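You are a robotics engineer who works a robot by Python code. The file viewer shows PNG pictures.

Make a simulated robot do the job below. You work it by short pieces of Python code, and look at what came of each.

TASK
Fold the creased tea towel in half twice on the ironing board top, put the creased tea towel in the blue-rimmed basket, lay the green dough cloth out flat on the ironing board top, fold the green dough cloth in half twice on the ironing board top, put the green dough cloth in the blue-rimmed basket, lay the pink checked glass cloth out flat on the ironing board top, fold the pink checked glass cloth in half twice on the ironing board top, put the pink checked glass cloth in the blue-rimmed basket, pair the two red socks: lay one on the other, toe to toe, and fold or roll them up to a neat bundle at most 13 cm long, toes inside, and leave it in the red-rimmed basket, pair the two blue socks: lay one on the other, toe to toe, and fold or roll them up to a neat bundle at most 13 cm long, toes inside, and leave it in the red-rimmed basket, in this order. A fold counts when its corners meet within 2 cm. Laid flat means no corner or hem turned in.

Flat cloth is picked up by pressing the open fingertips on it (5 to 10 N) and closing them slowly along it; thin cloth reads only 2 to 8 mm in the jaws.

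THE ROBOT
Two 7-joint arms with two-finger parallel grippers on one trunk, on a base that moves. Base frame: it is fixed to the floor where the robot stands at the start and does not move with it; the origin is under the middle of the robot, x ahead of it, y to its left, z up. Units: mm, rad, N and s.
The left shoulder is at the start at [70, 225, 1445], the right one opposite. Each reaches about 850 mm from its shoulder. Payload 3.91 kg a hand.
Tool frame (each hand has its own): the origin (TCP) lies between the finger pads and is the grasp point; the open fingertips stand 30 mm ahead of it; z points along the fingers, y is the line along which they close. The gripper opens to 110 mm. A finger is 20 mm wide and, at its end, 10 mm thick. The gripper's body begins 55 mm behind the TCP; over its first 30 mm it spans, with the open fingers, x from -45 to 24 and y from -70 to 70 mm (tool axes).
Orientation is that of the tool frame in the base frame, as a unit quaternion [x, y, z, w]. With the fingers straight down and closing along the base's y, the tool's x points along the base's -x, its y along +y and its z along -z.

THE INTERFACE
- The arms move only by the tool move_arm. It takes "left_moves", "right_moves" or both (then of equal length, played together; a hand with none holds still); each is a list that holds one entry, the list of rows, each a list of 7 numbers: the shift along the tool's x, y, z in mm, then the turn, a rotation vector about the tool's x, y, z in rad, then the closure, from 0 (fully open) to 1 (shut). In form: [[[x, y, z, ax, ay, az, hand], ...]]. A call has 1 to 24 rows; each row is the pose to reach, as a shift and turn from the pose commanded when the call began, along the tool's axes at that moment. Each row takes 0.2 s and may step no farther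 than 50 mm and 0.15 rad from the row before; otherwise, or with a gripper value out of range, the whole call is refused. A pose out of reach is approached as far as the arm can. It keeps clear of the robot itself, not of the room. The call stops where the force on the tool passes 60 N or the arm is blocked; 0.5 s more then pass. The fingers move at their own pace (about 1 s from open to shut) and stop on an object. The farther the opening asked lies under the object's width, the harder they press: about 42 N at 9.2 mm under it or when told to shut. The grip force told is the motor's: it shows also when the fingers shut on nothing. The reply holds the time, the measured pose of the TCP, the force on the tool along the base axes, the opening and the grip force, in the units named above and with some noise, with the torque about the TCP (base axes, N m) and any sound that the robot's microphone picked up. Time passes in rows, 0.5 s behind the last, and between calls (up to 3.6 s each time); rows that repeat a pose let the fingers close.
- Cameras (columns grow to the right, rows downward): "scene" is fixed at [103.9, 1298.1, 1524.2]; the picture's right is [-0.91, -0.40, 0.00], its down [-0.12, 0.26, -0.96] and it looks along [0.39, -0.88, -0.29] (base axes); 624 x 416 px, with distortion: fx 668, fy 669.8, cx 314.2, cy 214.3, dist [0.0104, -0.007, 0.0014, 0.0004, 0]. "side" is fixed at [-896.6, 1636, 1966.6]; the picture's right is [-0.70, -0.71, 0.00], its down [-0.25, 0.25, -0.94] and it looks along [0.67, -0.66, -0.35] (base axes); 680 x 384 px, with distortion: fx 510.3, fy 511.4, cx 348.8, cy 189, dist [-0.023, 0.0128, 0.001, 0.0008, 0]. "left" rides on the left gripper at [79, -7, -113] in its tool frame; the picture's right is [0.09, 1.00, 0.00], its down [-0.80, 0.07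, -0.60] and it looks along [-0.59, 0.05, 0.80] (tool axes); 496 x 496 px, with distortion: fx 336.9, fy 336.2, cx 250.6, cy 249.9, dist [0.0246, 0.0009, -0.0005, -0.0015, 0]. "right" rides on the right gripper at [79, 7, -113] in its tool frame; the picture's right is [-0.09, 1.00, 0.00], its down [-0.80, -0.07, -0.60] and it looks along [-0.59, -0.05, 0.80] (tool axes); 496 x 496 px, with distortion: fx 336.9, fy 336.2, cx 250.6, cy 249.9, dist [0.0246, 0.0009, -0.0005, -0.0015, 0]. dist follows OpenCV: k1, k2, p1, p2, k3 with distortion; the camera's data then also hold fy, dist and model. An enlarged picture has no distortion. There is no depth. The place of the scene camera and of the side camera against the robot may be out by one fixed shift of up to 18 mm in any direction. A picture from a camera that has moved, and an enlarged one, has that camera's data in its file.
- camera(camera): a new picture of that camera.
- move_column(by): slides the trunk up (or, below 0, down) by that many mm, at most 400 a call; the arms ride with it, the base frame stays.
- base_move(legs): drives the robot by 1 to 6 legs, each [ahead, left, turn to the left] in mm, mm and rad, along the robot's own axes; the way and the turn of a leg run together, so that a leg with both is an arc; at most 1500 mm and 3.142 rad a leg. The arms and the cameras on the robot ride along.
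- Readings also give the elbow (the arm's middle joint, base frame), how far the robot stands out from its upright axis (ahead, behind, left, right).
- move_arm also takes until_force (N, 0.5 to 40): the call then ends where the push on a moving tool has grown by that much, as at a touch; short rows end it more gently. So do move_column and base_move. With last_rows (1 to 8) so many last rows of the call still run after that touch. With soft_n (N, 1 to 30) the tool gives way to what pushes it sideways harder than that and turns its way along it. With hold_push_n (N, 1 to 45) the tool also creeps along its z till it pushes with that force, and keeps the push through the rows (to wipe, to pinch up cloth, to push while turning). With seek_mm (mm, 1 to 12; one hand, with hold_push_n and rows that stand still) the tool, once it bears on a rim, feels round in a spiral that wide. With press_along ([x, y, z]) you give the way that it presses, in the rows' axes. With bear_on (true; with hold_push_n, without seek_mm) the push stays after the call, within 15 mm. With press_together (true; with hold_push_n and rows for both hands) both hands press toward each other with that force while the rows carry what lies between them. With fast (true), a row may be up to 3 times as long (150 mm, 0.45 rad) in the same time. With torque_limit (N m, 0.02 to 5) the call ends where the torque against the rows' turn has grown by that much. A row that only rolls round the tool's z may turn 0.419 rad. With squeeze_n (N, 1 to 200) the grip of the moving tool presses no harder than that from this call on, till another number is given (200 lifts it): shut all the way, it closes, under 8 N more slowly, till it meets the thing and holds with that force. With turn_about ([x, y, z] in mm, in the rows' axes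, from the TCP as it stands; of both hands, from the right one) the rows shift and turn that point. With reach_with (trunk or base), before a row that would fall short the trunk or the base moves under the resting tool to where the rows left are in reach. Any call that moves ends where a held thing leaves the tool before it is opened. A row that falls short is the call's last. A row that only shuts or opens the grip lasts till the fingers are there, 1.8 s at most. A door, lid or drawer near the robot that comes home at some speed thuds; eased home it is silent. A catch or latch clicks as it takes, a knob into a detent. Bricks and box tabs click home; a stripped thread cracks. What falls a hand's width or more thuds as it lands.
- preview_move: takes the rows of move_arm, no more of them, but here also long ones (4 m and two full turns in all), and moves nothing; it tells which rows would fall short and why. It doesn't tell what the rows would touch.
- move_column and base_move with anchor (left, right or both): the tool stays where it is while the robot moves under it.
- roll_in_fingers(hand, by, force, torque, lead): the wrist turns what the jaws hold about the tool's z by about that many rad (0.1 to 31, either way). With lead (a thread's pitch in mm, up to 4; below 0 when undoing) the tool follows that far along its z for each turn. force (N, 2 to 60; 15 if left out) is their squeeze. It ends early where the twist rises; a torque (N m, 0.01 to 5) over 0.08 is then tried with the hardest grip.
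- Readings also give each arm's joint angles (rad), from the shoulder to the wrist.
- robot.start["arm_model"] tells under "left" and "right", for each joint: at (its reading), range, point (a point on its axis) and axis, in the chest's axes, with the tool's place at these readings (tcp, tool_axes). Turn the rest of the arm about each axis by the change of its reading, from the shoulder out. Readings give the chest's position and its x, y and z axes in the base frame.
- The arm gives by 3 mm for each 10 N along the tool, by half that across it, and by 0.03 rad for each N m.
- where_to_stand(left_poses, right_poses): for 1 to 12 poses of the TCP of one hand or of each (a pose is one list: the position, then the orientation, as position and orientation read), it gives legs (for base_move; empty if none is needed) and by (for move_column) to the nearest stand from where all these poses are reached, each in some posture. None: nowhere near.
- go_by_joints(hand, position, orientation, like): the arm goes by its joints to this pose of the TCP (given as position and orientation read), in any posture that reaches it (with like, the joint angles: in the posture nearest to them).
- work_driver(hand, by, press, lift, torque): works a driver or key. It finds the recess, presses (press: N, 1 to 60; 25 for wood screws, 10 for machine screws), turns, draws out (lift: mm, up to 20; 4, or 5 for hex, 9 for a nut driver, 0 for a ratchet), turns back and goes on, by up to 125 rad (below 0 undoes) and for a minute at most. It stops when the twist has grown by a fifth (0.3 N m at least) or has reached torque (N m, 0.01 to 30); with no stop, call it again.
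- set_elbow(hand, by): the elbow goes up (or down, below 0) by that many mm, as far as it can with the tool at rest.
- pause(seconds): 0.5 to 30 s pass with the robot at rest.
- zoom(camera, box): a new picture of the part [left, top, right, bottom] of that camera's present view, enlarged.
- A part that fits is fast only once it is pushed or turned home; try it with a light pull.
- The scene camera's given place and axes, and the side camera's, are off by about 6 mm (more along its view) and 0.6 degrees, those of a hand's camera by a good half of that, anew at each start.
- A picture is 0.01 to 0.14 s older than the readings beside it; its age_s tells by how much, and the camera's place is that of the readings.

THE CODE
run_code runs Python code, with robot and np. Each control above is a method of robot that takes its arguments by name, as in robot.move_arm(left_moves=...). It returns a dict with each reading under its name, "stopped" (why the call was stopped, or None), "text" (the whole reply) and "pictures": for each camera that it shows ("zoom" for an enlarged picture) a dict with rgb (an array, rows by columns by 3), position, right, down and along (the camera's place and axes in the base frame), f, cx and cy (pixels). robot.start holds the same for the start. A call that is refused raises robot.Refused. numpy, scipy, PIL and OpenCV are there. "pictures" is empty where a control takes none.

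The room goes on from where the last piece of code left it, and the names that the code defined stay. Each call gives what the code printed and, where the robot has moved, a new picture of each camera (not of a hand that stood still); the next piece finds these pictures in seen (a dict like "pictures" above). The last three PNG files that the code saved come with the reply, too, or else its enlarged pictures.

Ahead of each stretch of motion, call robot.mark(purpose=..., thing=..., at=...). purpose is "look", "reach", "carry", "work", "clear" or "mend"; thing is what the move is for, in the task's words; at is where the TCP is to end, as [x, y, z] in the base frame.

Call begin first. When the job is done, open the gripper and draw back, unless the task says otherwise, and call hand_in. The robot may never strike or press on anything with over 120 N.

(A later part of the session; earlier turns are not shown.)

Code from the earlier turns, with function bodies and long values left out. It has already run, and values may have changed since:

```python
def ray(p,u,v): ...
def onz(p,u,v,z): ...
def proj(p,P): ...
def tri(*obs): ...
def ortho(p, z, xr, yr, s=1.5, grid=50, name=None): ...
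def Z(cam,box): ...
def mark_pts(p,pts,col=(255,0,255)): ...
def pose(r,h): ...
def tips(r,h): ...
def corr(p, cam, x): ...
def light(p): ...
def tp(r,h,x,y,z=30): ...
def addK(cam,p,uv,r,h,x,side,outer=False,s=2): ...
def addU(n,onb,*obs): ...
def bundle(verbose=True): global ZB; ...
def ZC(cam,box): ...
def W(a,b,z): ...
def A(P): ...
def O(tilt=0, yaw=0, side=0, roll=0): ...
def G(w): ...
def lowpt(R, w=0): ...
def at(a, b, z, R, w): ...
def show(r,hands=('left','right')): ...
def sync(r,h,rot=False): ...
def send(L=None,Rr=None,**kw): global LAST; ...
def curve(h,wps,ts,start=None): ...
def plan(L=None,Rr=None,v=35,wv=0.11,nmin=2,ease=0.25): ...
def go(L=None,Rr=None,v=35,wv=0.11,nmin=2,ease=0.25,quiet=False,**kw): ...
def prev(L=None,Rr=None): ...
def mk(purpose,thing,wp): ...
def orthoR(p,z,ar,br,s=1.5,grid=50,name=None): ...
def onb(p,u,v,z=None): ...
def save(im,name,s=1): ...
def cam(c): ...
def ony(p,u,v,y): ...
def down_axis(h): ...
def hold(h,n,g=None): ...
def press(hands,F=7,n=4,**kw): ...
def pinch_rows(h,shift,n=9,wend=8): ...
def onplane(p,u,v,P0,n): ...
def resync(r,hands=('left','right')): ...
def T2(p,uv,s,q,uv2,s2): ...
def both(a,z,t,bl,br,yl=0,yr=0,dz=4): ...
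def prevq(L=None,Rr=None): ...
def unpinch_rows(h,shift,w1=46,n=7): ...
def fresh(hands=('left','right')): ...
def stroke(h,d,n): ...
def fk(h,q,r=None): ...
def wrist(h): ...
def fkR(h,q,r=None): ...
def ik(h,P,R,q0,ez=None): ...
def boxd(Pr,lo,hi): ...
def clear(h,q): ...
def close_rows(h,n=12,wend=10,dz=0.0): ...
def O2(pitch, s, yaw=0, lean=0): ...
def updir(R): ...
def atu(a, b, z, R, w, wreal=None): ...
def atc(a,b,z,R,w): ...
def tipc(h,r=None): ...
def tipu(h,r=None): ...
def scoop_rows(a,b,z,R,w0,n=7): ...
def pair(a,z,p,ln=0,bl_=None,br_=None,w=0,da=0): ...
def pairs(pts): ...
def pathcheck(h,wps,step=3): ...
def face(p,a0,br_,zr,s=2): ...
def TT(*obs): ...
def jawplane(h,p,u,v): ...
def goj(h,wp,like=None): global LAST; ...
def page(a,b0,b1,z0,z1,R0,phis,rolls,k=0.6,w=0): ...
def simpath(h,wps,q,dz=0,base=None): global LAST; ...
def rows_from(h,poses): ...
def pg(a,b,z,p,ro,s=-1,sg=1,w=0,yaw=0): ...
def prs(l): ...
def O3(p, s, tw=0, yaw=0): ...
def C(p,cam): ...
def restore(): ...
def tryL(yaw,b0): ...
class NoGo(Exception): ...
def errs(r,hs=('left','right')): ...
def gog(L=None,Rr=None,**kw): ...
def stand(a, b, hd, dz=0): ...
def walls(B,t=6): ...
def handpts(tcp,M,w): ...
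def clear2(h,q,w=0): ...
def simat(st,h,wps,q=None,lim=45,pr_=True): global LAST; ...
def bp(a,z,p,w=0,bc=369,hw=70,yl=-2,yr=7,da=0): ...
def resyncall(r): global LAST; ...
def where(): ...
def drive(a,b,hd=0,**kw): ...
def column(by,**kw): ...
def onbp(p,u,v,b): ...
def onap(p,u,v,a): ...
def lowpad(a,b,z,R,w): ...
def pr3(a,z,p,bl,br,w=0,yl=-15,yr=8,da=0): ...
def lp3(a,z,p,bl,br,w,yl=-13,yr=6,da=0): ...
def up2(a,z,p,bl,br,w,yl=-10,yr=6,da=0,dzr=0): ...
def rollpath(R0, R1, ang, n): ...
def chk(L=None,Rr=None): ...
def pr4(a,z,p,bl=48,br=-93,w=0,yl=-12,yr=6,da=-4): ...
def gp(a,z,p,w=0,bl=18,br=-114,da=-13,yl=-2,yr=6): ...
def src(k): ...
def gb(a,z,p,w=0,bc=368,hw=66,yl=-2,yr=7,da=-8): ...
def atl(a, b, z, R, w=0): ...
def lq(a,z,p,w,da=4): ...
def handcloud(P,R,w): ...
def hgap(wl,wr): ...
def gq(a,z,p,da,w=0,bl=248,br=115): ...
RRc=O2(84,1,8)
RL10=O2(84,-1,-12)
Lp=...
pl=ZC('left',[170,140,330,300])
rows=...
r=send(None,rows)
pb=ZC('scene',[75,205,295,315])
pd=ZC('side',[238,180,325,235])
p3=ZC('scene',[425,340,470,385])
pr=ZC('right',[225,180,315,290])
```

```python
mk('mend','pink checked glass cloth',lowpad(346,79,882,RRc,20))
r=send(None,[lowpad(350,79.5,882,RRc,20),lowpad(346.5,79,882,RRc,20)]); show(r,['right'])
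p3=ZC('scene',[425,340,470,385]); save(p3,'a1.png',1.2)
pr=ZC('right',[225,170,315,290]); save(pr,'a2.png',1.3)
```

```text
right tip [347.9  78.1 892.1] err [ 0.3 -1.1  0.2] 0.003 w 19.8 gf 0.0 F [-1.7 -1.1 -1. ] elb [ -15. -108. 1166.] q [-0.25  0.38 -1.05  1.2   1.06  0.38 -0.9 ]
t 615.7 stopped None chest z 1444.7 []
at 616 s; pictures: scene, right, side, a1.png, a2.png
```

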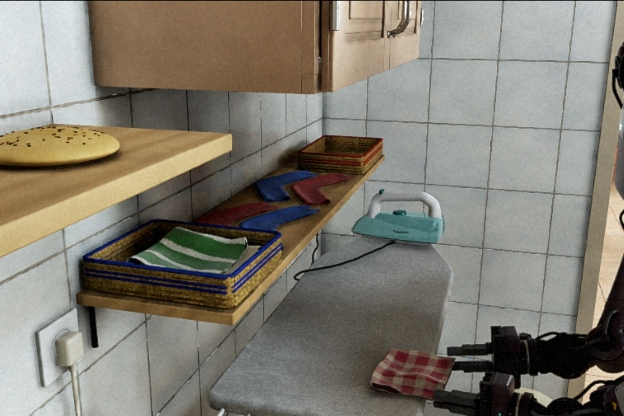

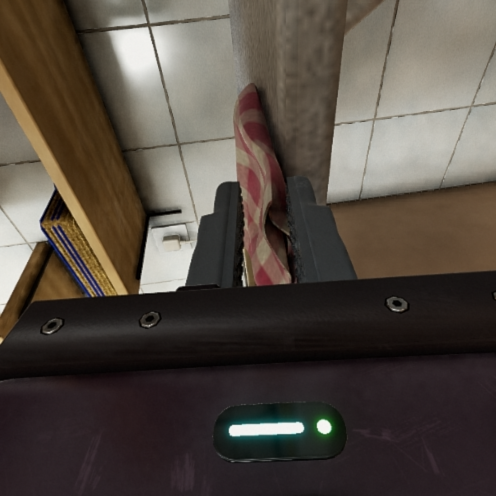

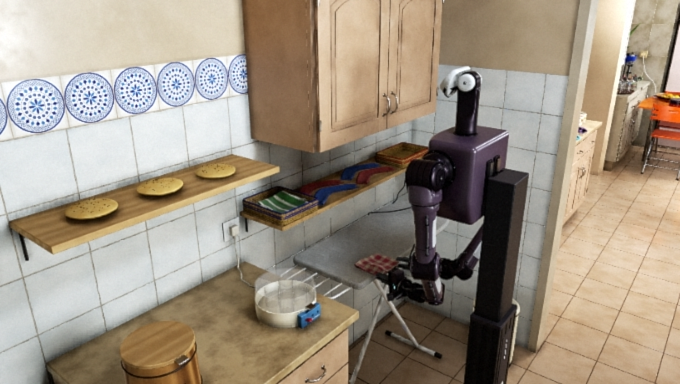

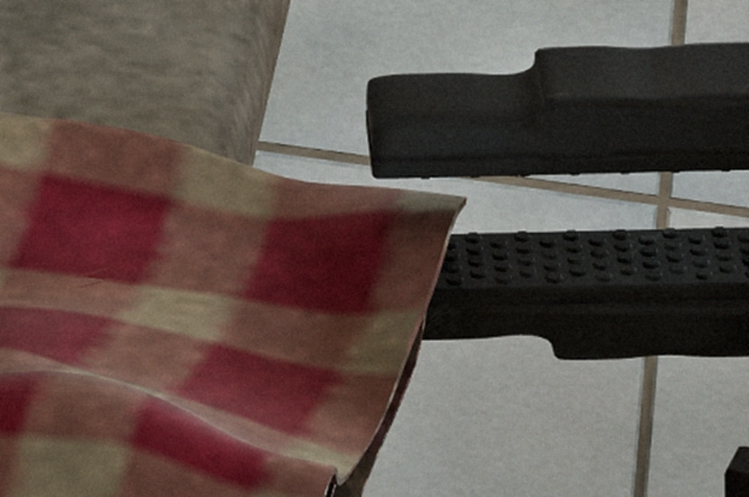

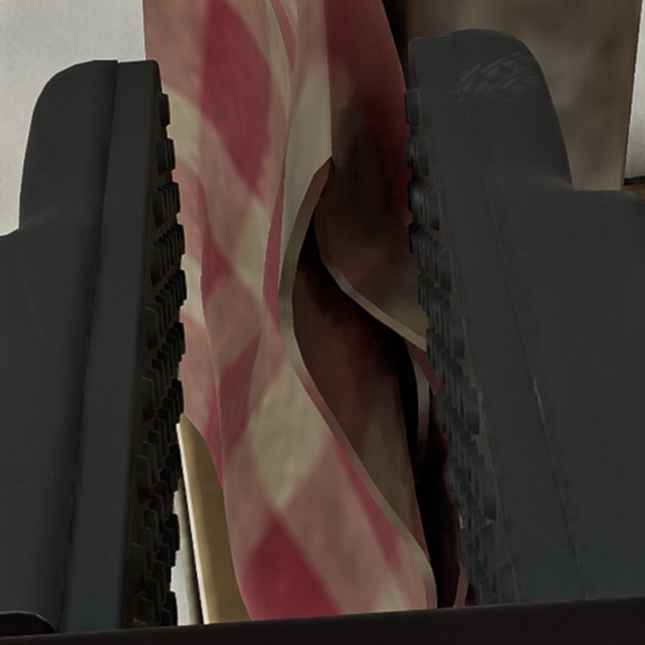

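```python
r=send(None,[lowpad(347,79,882.5,RRc,w) for w in (10,0,0,0)]); show(r,['left','right'])
def gb(a,z,p,w=0,bc=368,hw=65.5,yl=-2,yr=7,da=-6,dz=0):
    return atc(a,bc+hw,z,O3(p,-1,yl),w),atc(a+da,bc-hw,z+dz,O3(p,1,yr),w)
st=stand(-40,310,0)
path=[(520,1288,87),(630,1297,88),(715,1288,85),(748,1262,70),(748,1240,59),(736,1220,51),(714,1200,44),(690,1186,40),(664,1174,37)]
out=[(661,1181,38,12),(660,1185,39,22),(650,1204,45,24),(636,1226,56,24),(605,1246,68,26),(540,1248,74,30)]
L,Rr=prs([gb(*x) for x in path+out])
simat(st,'left',L); simat(st,'right',Rr)
```

```text
left tip [358.8 209.5 883.4] err [-0.3 -0.6  0.3] 0.006 w 3.5 gf 42.0 F [-1.2 -0.2  4.5] elb [  23.  438. 1145.] q [-0.09  0.07 -1.23  0.9   1.13  0.34 -0.92]
right tip [347.4  77.6 882.6] err [ 0.4 -1.5  0.2] 0.005 w 3.3 gf 42.1 F [-1.4 -1.   0.3] elb [ -14. -100. 1163.] q [-0.24  0.35 -1.04  1.14  1.06  0.4  -0.88]
t 616.6 stopped None chest z 1444.7 []
   l 0.0 [0.19, 0.57, -0.83, 2.21, 0.88, -0.66, -1.47] el [88.0, 681.0, 1192.0] wr [300.0, 441.0, 1300.0] {}
   l 0.0 [0.41, 0.45, -0.71, 1.87, 0.56, -0.64, -1.24] el [148.0, 650.0, 1198.0] wr [410.0, 441.0, 1305.0] {}
   l 0.0 [0.59, 0.32, -0.64, 1.54, 0.35, -0.6, -1.14] el [198.0, 615.0, 1214.0] wr [496.0, 441.0, 1307.0] {'bb': 43}
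   l 0.0 [0.7, 0.2, -0.5, 1.38, 0.08, -0.81, -1.1] el [228.0, 583.0, 1230.0] wr [541.0, 441.0, 1337.0] {'bread': 27, 'bb': 42}
   l 0.0 [0.74, 0.13, -0.4, 1.3, -0.06, -0.97, -1.1] el [240.0, 562.0, 1238.0] wr [560.0, 441.0, 1353.0] {'bread': 23, 'bb': 41}
   l 0.0 [0.75, 0.08, -0.32, 1.27, -0.14, -1.1, -1.11] el [243.0, 549.0, 1240.0] wr [565.0, 441.0, 1358.0] {'cup': 40, 'bread': 26, 'bb': 36}
   l 0.0 [0.73, 0.04, -0.27, 1.29, -0.19, -1.23, -1.12] el [238.0, 540.0, 1234.0] wr [561.0, 441.0, 1358.0] {'cup': 40, 'bread': 30, 'bb': 24}
   l 0.0 [0.68, 0.03, -0.23, 1.35, -0.21, -1.31, -1.13] el [228.0, 535.0, 1224.0] wr [549.0, 441.0, 1355.0] {'cup': 43, 'bread': 37, 'bb': 22}
   l 0.0 [0.61, 0.02, -0.21, 1.43, -0.23, -1.39, -1.13] el [213.0, 533.0, 1211.0] wr [532.0, 441.0, 1350.0] {'shelf': 36, 'bb': 10}
   l 0.0 [0.6, 0.02, -0.22, 1.46, -0.23, -1.39, -1.12] el [211.0, 534.0, 1209.0] wr [526.0, 441.0, 1354.0] {'shelf': 39, 'cup': 43, 'bb': 6}
   l 0.0 [0.59, 0.03, -0.22, 1.49, -0.23, -1.38, -1.12] el [209.0, 536.0, 1208.0] wr [522.0, 441.0, 1356.0] {'shelf': 40, 'cup': 42, 'bb': 6}
   l 0.0 [0.53, 0.09, -0.27, 1.61, -0.19, -1.34, -1.09] el [194.0, 552.0, 1198.0] wr [495.0, 441.0, 1360.0] {'cup': 40, 'bb': 10}
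   l 0.0 [0.45, 0.24, -0.41, 1.78, -0.05, -1.19, -1.05] el [169.0, 595.0, 1190.0] wr [454.0, 441.0, 1349.0] {'bb': 25}
   l 0.0 [0.38, 0.44, -0.61, 1.95, 0.29, -1.03, -1.1] el [142.0, 650.0, 1195.0] wr [401.0, 441.0, 1328.0] {}
   l 0.0 [0.25, 0.56, -0.78, 2.15, 0.7, -0.92, -1.33] el [105.0, 680.0, 1196.0] wr [329.0, 441.0, 1309.0] {}
   r 0.0 [0.23, 0.19, -0.96, 2.06, 0.95, -0.57, -1.75] el [101.0, 43.0, 1157.0] wr [296.0, 276.0, 1299.0] {}
   r 0.0 [0.42, 0.11, -0.78, 1.74, 0.64, -0.57, -1.5] el [159.0, 65.0, 1177.0] wr [406.0, 276.0, 1305.0] {}
   r 0.0 [0.6, 0.01, -0.66, 1.41, 0.44, -0.54, -1.37] el [206.0, 91.0, 1206.0] wr [491.0, 276.0, 1307.0] {'bb': 42}
   r 0.0 [0.72, -0.09, -0.52, 1.24, 0.27, -0.76, -1.34] el [233.0, 118.0, 1232.0] wr [537.0, 276.0, 1337.0] {'bb': 41}
   r 0.0 [0.77, -0.14, -0.44, 1.16, 0.2, -0.93, -1.34] el [243.0, 133.0, 1246.0] wr [555.0, 276.0, 1352.0] {'cup': 33, 'bb': 39}
   r 0.0 [0.78, -0.17, -0.39, 1.14, 0.17, -1.06, -1.35] el [245.0, 141.0, 1250.0] wr [560.0, 276.0, 1357.0] {'cup': 28, 'bb': 32}
   r 0.0 [0.76, -0.19, -0.37, 1.16, 0.16, -1.18, -1.35] el [240.0, 145.0, 1246.0] wr [556.0, 276.0, 1357.0] {'cup': 28, 'bb': 18}
   r 0.0 [0.71, -0.18, -0.37, 1.23, 0.16, -1.26, -1.35] el [230.0, 144.0, 1236.0] wr [544.0, 276.0, 1353.0] {'cup': 32, 'bb': 16}
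   r 0.0 [0.65, -0.17, -0.39, 1.31, 0.18, -1.34, -1.35] el [218.0, 141.0, 1223.0] wr [527.0, 276.0, 1348.0] {'shelf': 35, 'cup': 37, 'bb': 5}
   r 0.0 [0.65, -0.16, -0.41, 1.35, 0.18, -1.34, -1.35] el [216.0, 138.0, 1221.0] wr [520.0, 276.0, 1353.0] {'shelf': 38, 'cup': 33, 'bb': 5}
   r 0.0 [0.64, -0.15, -0.42, 1.37, 0.19, -1.34, -1.34] el [214.0, 136.0, 1219.0] wr [517.0, 276.0, 1355.0] {'shelf': 39, 'cup': 31, 'bb': 6}
   r 0.0 [0.59, -0.09, -0.49, 1.49, 0.23, -1.3, -1.33] el [204.0, 119.0, 1207.0] wr [490.0, 276.0, 1358.0] {'cup': 28, 'bb': 6}
   r 0.0 [0.53, 0.03, -0.64, 1.65, 0.35, -1.17, -1.31] el [190.0, 84.0, 1195.0] wr [449.0, 276.0, 1348.0] {'bb': 24}
   r 0.0 [0.49, 0.18, -0.84, 1.8, 0.61, -1.02, -1.35] el [176.0, 43.0, 1189.0] wr [397.0, 276.0, 1328.0] {}
   r 0.0 [0.4, 0.26, -1.03, 1.98, 0.97, -0.9, -1.58] el [149.0, 23.0, 1178.0] wr [324.0, 276.0, 1308.0] {}
at 617 s; pictures: scene, right, side
```

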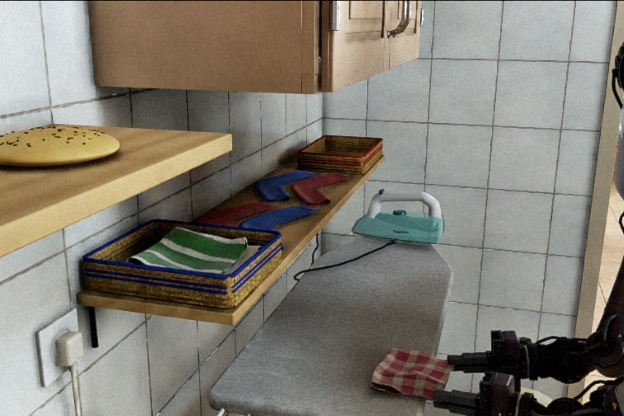

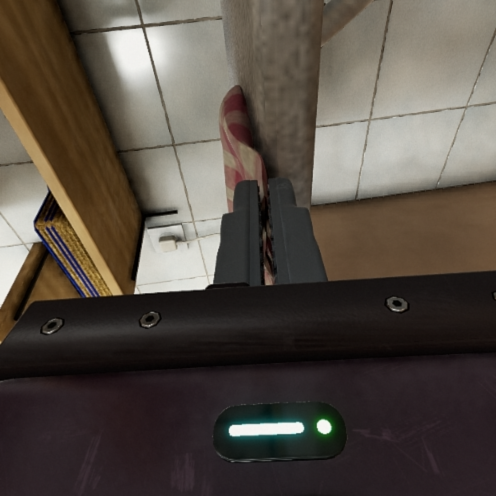

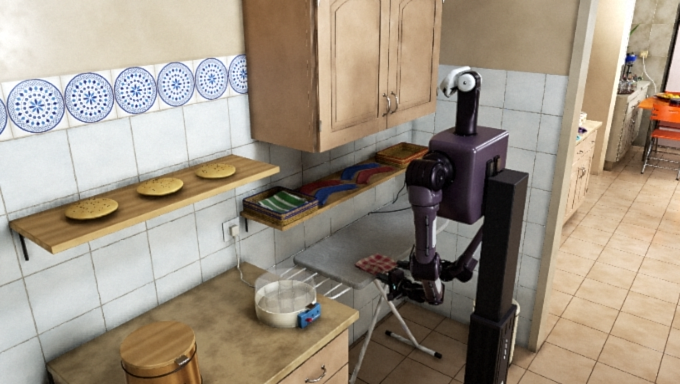

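```python
L,Rr=prs([(atc(384,212,930,O3(82,-1,-11),0),atc(374,81,930,O3(82,1,8),0)),(atc(440,235,1020,O3(77,-1,-9),0),atc(432,104,1020,O3(77,1,7),0)),(atc(490,270,1150,O3(80,-1,-6),0),atc(484,139,1150,O3(80,1,7),0))])
mk('carry','pink checked glass cloth',gb(674,1176,37)[0])
r=gog(L,Rr,v=35)
r=drive(-40,310,0); show(r)
ps=ZC('scene',[240,200,460,390]); save(ps,'a1.png',1.5)
```

```text
left tip [ 489.5  270.5 1150.2] err [-0.5  0.5  0.1] 0.003 w 3.5 gf 41.6 F [-1.4 -0.6  2.2] elb [  79.  564. 1174.] q [ 0.09  0.5  -1.1   2.03  1.   -0.45 -1.43]
right tip [ 484.3  139.1 1150. ] err [0.3 0.  0. ] 0.003 w 3.3 gf 41.7 F [-2.4 -2.3 -1.1] elb [  57. -151. 1177.] q [ 0.    0.53 -1.01  2.08  0.92 -0.42 -1.41]
t 619.7 stopped None chest z 1444.3 []
base (array([-39.5, 307. ]), -0.31) None
left tip [ 471.5  367.4 1150.2] err [0. 0. 0.] 0.0 w 3.5 gf 41.4 F [-3.1  1.3  0.9] elb [  62.  661. 1174.] q [ 0.09  0.5  -1.1   2.03  1.   -0.45 -1.43]
right tip [ 466.6  236.2 1149.9] err [0. 0. 0.] 0.0 w 3.3 gf 41.9 F [-0.3 -2.3 -1.4] elb [  39.  -53. 1177.] q [ 0.    0.53 -1.01  2.08  0.92 -0.42 -1.42]
t 621.6 stopped None chest z 1444.3 []
at 622 s; pictures: scene, right, left, side, a1.png
```

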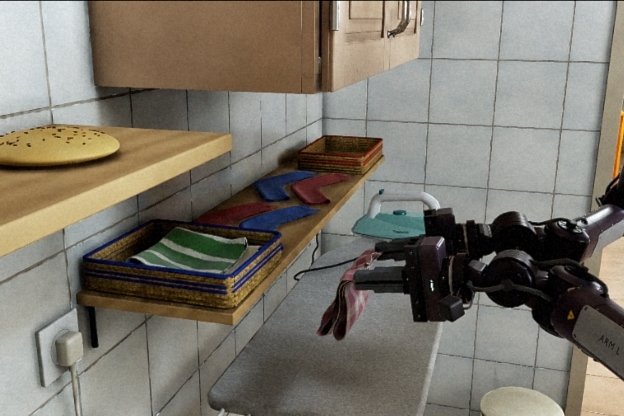

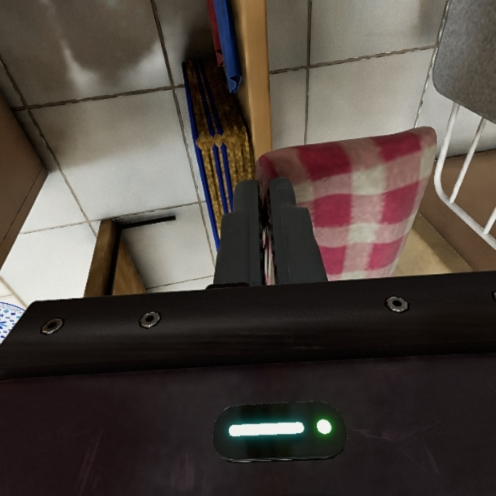

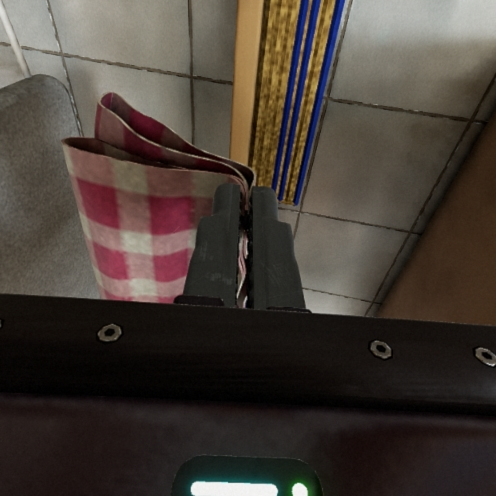

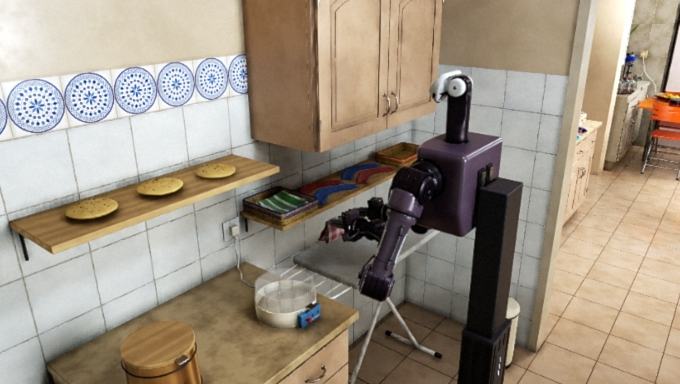

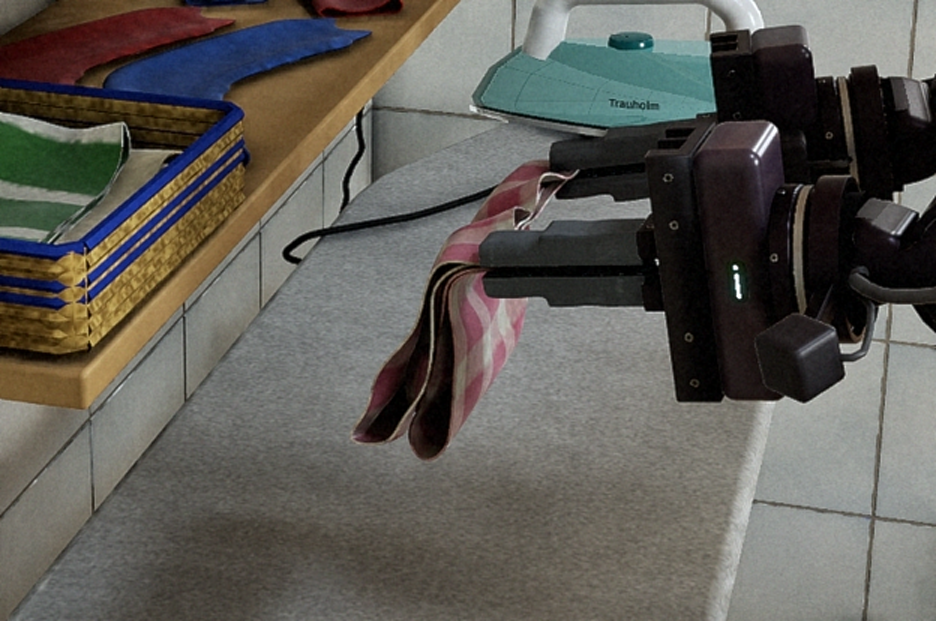

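```python
path=[(490,1235,83),(530,1294,87),(630,1300,88),(715,1294,85),(750,1268,71),(752,1243,59),(741,1222,51),(720,1202,44),(697,1187,40),(674,1176,37)]
pp=[gb(*x) for x in path]; pp[0]=gb(490,1235,83,bc=335,yl=-4); pp[1]=gb(530,1294,87,bc=360,yl=-3)
L,Rr=prs(pp)
simat(None,'left',L[3:],lim=25); simat(None,'right',Rr[3:],lim=25)
chk(L,Rr)
r=gog(L[:5],Rr[:5],v=32,quiet=True); fresh()
r=gog(L[5:],Rr[5:],v=18)
ps=ZC('scene',[70,170,310,330]); save(ps,'a1.png',1.5)
pd=ZC('side',[235,165,330,235]); save(pd,'a2.png',1.4)
```

```text
l 0.0 [0.6, 0.33, -0.66, 1.56, 0.36, -0.62, -1.12] el [203.0, 621.0, 1217.0] wr [496.0, 441.0, 1313.0] {}
   l 0.0 [0.71, 0.22, -0.53, 1.39, 0.1, -0.8, -1.08] el [232.0, 589.0, 1232.0] wr [542.0, 441.0, 1340.0] {'bread': 24}
   l 0.0 [0.76, 0.13, -0.41, 1.29, -0.07, -0.98, -1.09] el [245.0, 565.0, 1241.0] wr [564.0, 441.0, 1356.0] {'bread': 20}
   l 0.0 [0.77, 0.08, -0.33, 1.26, -0.15, -1.1, -1.1] el [249.0, 552.0, 1242.0] wr [570.0, 441.0, 1360.0] {'bread': 24}
   l 0.0 [0.75, 0.04, -0.27, 1.27, -0.2, -1.22, -1.11] el [245.0, 542.0, 1238.0] wr [567.0, 441.0, 1360.0] {}
   l 0.0 [0.7, 0.03, -0.24, 1.33, -0.22, -1.31, -1.11] el [234.0, 538.0, 1227.0] wr [556.0, 441.0, 1356.0] {'bb': 22}
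   l 0.0 [0.64, 0.01, -0.22, 1.39, -0.24, -1.38, -1.11] el [223.0, 534.0, 1216.0] wr [542.0, 441.0, 1352.0] {'bb': 20}
   r 0.0 [0.65, 0.09, -0.75, 1.43, 0.46, -0.59, -1.26] el [219.0, 71.0, 1215.0] wr [491.0, 276.0, 1313.0] {}
   r 0.0 [0.75, -0.02, -0.6, 1.26, 0.24, -0.77, -1.22] el [242.0, 100.0, 1237.0] wr [538.0, 276.0, 1339.0] {}
   r 0.0 [0.8, -0.09, -0.48, 1.17, 0.12, -0.94, -1.22] el [251.0, 121.0, 1250.0] wr [559.0, 276.0, 1355.0] {}
   r 0.0 [0.81, -0.13, -0.42, 1.13, 0.07, -1.06, -1.23] el [253.0, 131.0, 1254.0] wr [565.0, 276.0, 1359.0] {}
   r 0.0 [0.79, -0.15, -0.38, 1.15, 0.05, -1.18, -1.23] el [248.0, 137.0, 1250.0] wr [562.0, 276.0, 1359.0] {'bb': 19}
   r 0.0 [0.74, -0.15, -0.37, 1.21, 0.04, -1.26, -1.23] el [238.0, 138.0, 1239.0] wr [551.0, 276.0, 1354.0] {'bb': 16}
   r 0.0 [0.69, -0.15, -0.38, 1.28, 0.04, -1.33, -1.23] el [227.0, 137.0, 1228.0] wr [537.0, 276.0, 1350.0] {'bb': 13}
left tip [ 673.3  432.9 1176.7] err [-0.7 -0.6  0.8] 0.003 w 3.5 gf 42.1 F [0.7 0.2 1.1] elb [ 223.  541. 1216.] q [ 0.64  0.04 -0.21  1.43 -0.4  -1.39 -0.96]
right tip [ 668.6  292.6 1175.5] err [-0.1 -0.   0.5] 0.003 w 3.3 gf 41.8 F [-1.  -0.5 -2.2] elb [ 225.  134. 1224.] q [ 0.67 -0.15 -0.39  1.32  0.04 -1.35 -1.23]
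t 629.0 stopped None chest z 1444.3 []
at 629 s; pictures: scene, right, left, side, a1.png, a2.png
```

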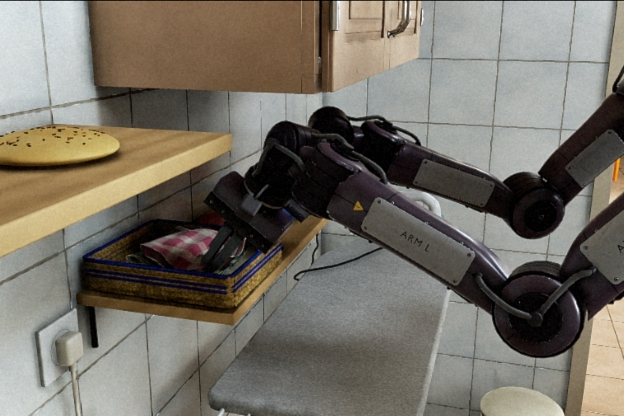

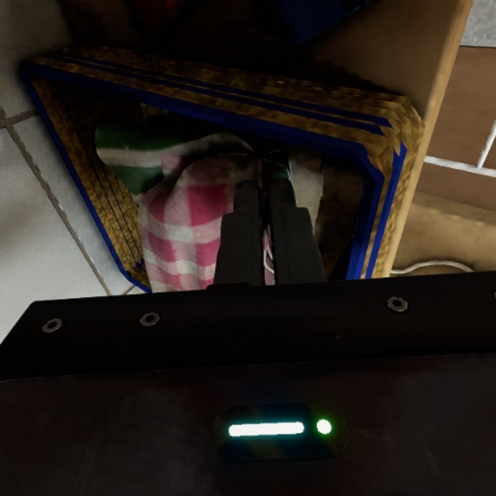

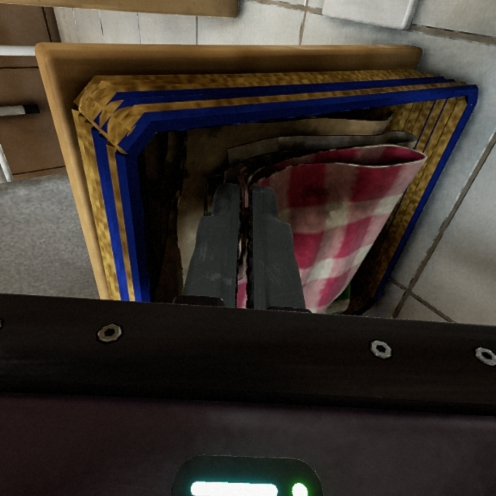

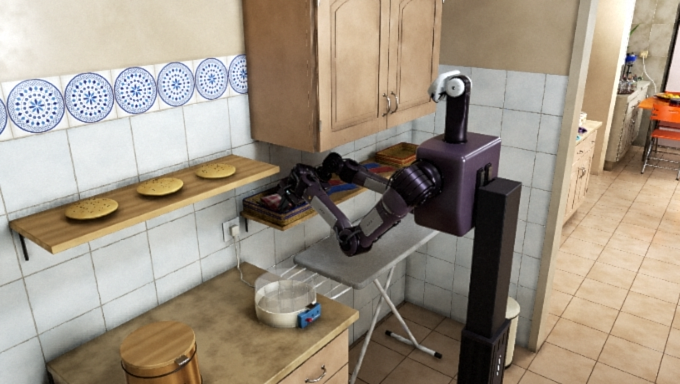

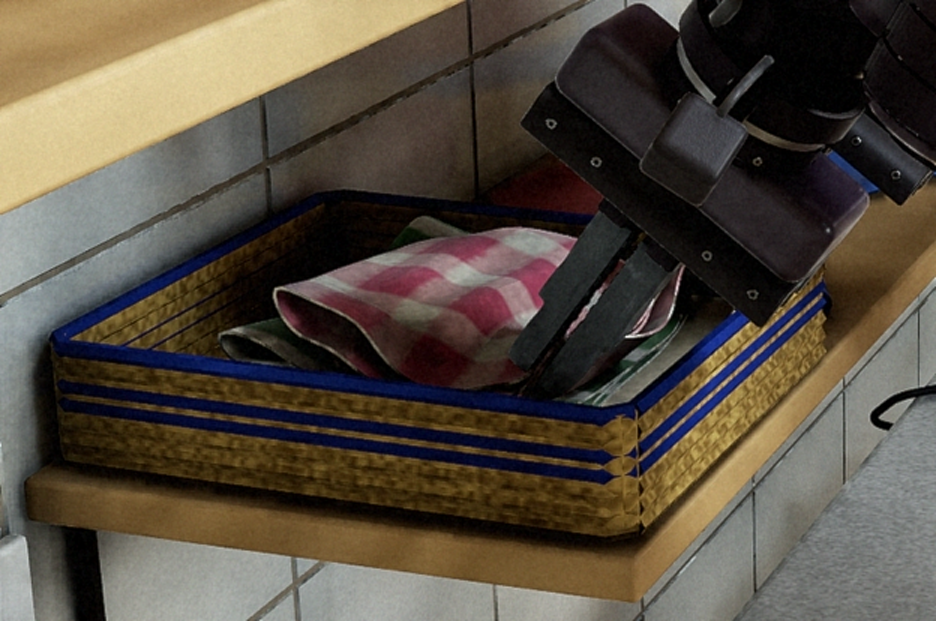

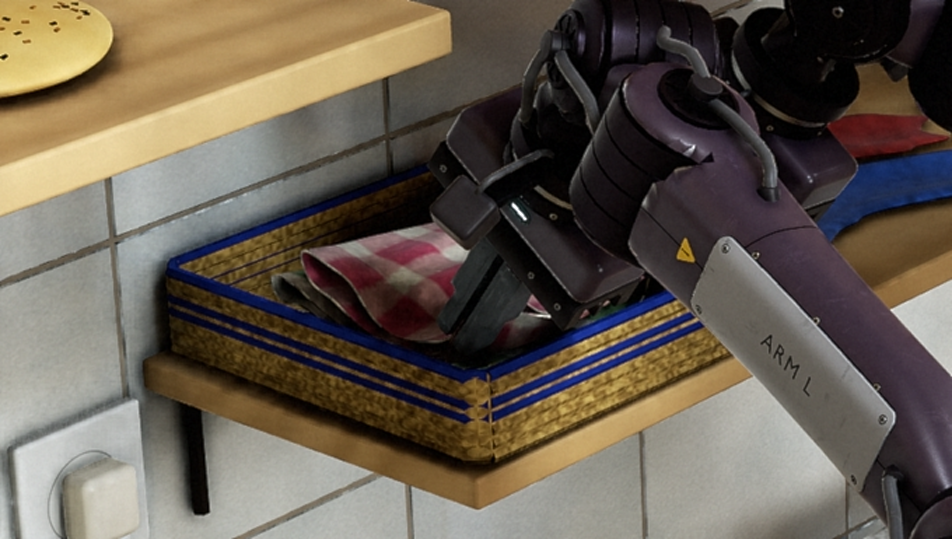

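```python
fresh()
out=[(671,1184,38,12),(670,1188,39,22),(658,1208,45,24),(640,1230,56,24),(606,1248,68,26),(540,1248,74,30)]
L,Rr=prs([gb(a,z,p,w) for a,z,p,w in out])
simat(None,'left',L,lim=25); simat(None,'right',Rr,lim=25)
chk(L,Rr)
mk('clear','pink checked glass cloth',L[-1])
r=send([L[0],L[1],L[1]],[Rr[0],Rr[1],Rr[1]])
r=gog(L[2:],Rr[2:],v=22)
ps=ZC('scene',[75,205,295,315]); save(ps,'a1.png',1.7)
pd=ZC('side',[238,180,325,235]); save(pd,'a2.png',1.5)
pl=ZC('left',[120,10,300,220]); save(pl,'a3.png',1.6)
```

```text
l 0.0 [0.64, 0.05, -0.22, 1.44, -0.4, -1.38, -0.96] el [225.0, 543.0, 1216.0] wr [536.0, 441.0, 1357.0] {'bb': 15}
   l 0.0 [0.63, 0.05, -0.23, 1.46, -0.39, -1.38, -0.95] el [223.0, 545.0, 1214.0] wr [532.0, 441.0, 1359.0] {'bb': 12}
   l 0.0 [0.57, 0.12, -0.28, 1.6, -0.36, -1.33, -0.92] el [208.0, 563.0, 1203.0] wr [503.0, 441.0, 1364.0] {'bb': 19}
   l 0.0 [0.49, 0.3, -0.43, 1.79, -0.19, -1.2, -0.87] el [183.0, 614.0, 1198.0] wr [458.0, 441.0, 1353.0] {}
   l 0.0 [0.45, 0.55, -0.7, 1.97, 0.23, -1.06, -0.93] el [159.0, 679.0, 1215.0] wr [402.0, 441.0, 1330.0] {}
   l 0.0 [0.37, 0.67, -0.92, 2.17, 0.77, -0.97, -1.23] el [130.0, 707.0, 1219.0] wr [329.0, 441.0, 1309.0] {}
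   r 0.0 [0.67, -0.14, -0.4, 1.34, 0.05, -1.35, -1.22] el [227.0, 132.0, 1224.0] wr [530.0, 276.0, 1356.0] {'bb': 11}
   r 0.0 [0.66, -0.13, -0.41, 1.36, 0.06, -1.34, -1.22] el [226.0, 130.0, 1222.0] wr [527.0, 276.0, 1358.0] {'bb': 9}
   r 0.0 [0.61, -0.06, -0.49, 1.49, 0.1, -1.31, -1.2] el [215.0, 111.0, 1210.0] wr [498.0, 276.0, 1362.0] {'cup': 22, 'bb': 14}
   r 0.0 [0.56, 0.09, -0.66, 1.67, 0.24, -1.2, -1.16] el [202.0, 69.0, 1199.0] wr [453.0, 276.0, 1352.0] {}
   r 0.0 [0.56, 0.27, -0.92, 1.83, 0.57, -1.06, -1.21] el [195.0, 19.0, 1202.0] wr [398.0, 276.0, 1330.0] {}
   r 0.0 [0.51, 0.33, -1.14, 2.0, 1.04, -0.95, -1.5] el [176.0, 3.0, 1195.0] wr [324.0, 276.0, 1308.0] {}
left tip [ 540.1  435.  1247. ] err [ 0.   1.5 -1.1] 0.003 w 30.6 gf 0.1 F [-0.8  1.   2.6] elb [ 153.  733. 1257.] q [ 0.55  0.78 -1.12  2.17  0.8  -1.02 -1.07]
right tip [ 533.4  302.  1248.1] err [-0.6 -0.4  0.2] 0.006 w 30.4 gf 0.1 F [-1.2 -1.8 -0.9] elb [ 209.  -22. 1230.] q [ 0.69  0.42 -1.33  2.    1.09 -1.05 -1.34]
t 632.7 stopped None chest z 1444.1 []
at 633 s; pictures: scene, right, left, side, a1.png, a2.png, a3.png
```

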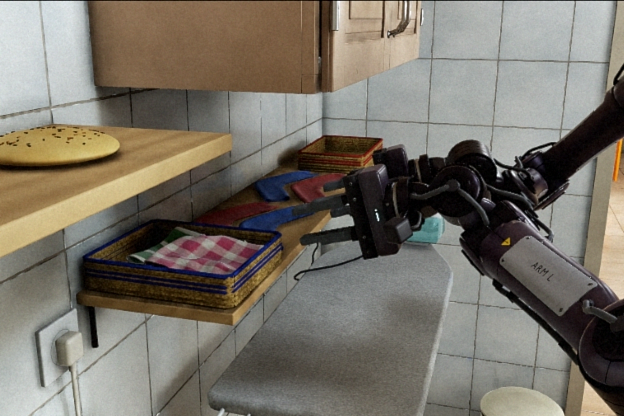

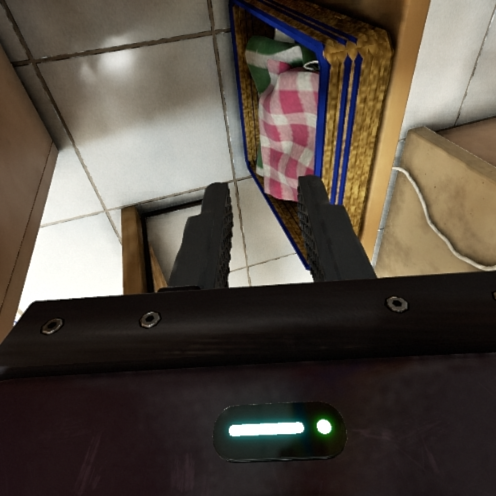

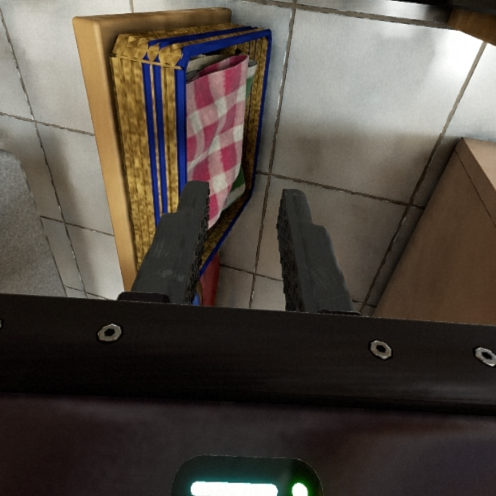

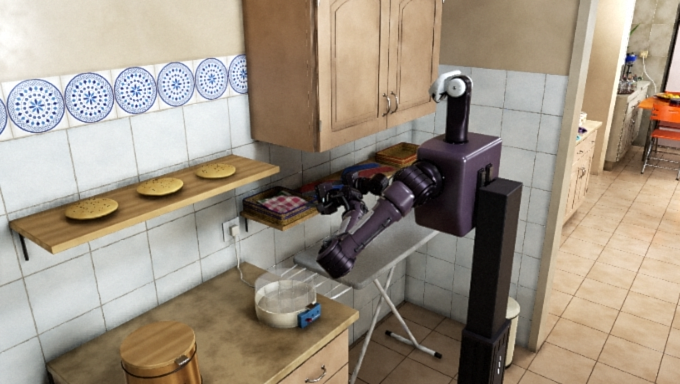

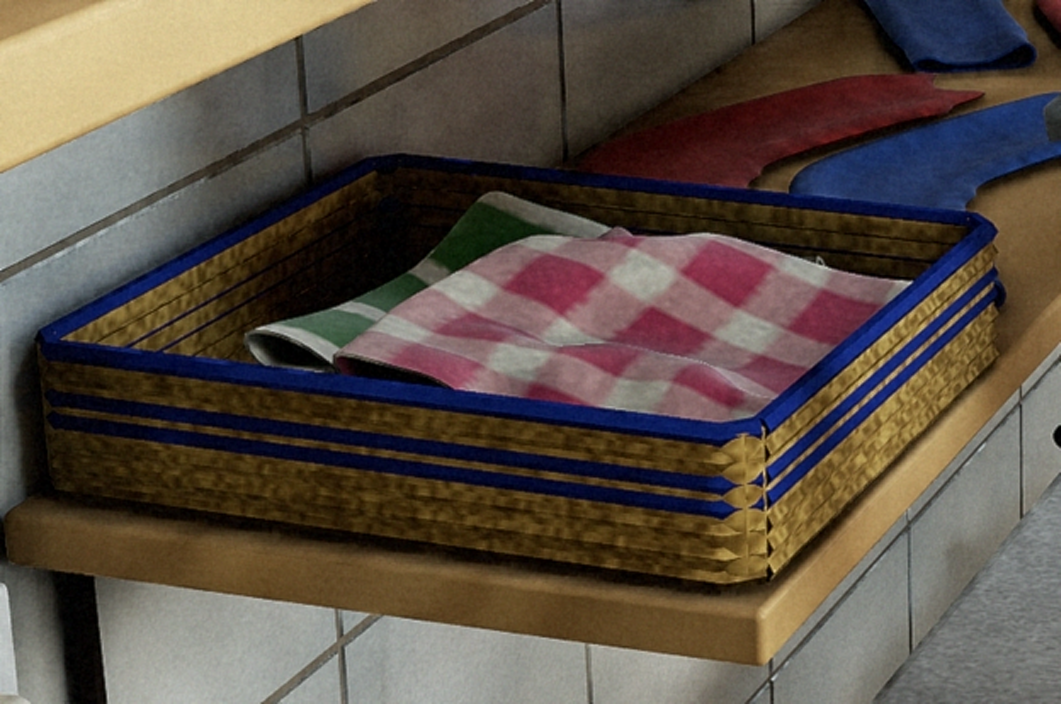

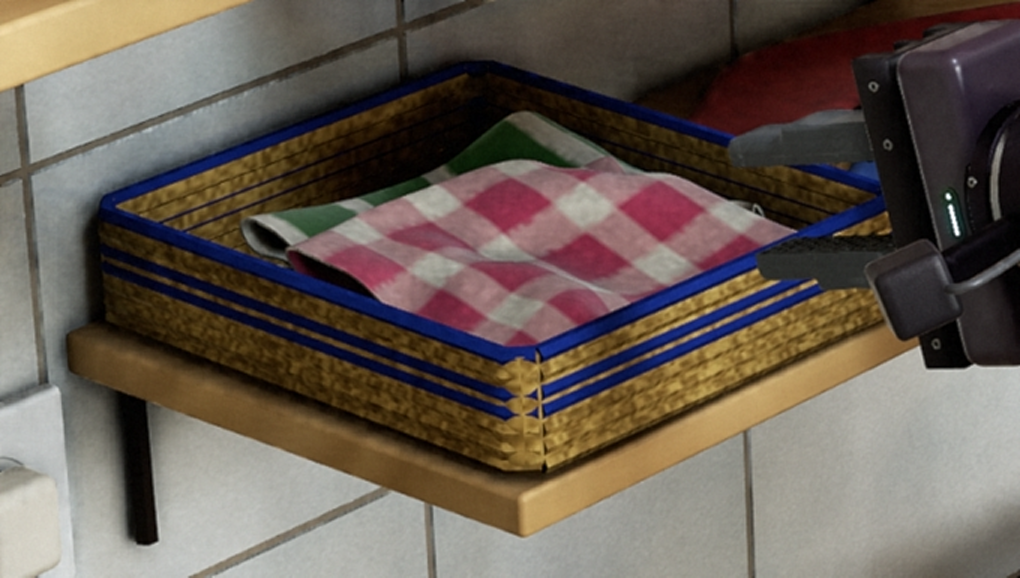

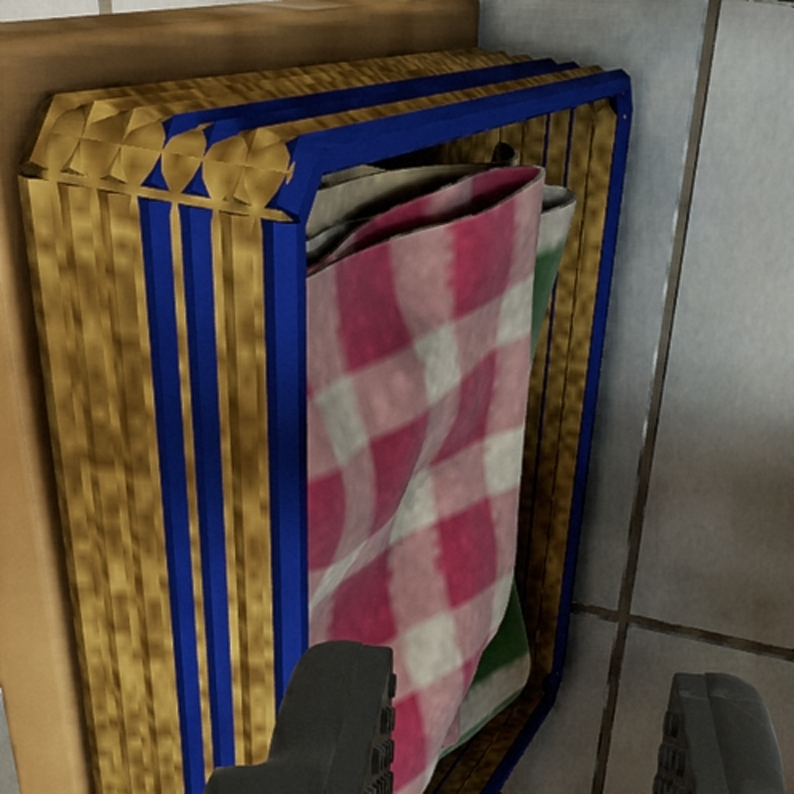

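```python
ps=ZC('scene',[200,120,460,330]); save(ps,'s1.png',1)
pd_=cam('side'); save(pd_,'s2.png',2)
pc=cam('scene'); save(pc,'s3.png',2)
print(ps['rgb'].shape)
import inspect
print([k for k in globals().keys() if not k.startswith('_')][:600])
```

```text
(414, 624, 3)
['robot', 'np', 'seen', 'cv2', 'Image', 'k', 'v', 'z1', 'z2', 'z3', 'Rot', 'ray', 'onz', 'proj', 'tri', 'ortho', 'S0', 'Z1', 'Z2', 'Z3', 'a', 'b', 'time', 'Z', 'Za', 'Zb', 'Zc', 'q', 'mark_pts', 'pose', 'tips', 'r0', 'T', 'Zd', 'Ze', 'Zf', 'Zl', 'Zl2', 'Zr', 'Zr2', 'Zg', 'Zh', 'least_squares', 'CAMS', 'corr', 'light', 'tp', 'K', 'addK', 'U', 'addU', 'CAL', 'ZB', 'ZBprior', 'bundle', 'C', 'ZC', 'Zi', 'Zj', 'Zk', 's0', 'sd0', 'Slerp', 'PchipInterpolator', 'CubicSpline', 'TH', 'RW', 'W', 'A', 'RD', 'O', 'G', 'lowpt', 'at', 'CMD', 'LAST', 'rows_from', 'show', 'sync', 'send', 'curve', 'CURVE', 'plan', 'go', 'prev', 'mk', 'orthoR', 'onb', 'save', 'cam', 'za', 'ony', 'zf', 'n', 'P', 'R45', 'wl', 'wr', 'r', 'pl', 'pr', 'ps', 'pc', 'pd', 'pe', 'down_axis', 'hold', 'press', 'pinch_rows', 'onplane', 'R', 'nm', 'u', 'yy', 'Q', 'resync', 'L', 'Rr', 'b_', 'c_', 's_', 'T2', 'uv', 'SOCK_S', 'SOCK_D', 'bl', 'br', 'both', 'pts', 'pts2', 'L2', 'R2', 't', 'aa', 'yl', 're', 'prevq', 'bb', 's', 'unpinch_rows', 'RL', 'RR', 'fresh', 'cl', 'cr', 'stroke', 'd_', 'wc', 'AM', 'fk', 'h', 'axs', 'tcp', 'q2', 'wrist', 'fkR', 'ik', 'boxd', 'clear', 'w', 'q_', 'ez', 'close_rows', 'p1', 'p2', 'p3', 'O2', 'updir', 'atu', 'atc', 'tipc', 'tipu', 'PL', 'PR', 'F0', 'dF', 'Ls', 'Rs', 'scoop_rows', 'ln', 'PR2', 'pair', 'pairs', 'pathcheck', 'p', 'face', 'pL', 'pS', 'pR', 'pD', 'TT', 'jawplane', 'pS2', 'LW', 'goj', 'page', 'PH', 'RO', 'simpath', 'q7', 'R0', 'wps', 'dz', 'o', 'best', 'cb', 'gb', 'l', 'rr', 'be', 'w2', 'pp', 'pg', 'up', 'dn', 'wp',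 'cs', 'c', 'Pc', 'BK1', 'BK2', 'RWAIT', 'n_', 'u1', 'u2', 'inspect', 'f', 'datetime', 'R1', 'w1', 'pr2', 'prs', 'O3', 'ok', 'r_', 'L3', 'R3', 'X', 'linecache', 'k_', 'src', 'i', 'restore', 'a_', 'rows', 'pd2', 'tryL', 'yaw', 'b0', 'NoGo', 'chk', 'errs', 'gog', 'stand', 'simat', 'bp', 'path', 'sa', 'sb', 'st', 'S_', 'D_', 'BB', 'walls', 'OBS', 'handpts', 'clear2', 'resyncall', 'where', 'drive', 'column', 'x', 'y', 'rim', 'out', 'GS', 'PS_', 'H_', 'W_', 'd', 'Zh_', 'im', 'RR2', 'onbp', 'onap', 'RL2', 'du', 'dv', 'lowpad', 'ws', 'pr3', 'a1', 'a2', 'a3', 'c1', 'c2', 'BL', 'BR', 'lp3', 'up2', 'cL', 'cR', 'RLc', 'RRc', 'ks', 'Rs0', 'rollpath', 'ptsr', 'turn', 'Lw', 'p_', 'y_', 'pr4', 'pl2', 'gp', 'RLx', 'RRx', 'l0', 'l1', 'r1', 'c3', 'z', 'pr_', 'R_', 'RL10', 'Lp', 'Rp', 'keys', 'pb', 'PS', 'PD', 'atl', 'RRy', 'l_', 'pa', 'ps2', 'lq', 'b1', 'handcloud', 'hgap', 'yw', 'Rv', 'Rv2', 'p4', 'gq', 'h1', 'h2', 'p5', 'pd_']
at 633 s; pictures: s1.png, s2.png, s3.png
```

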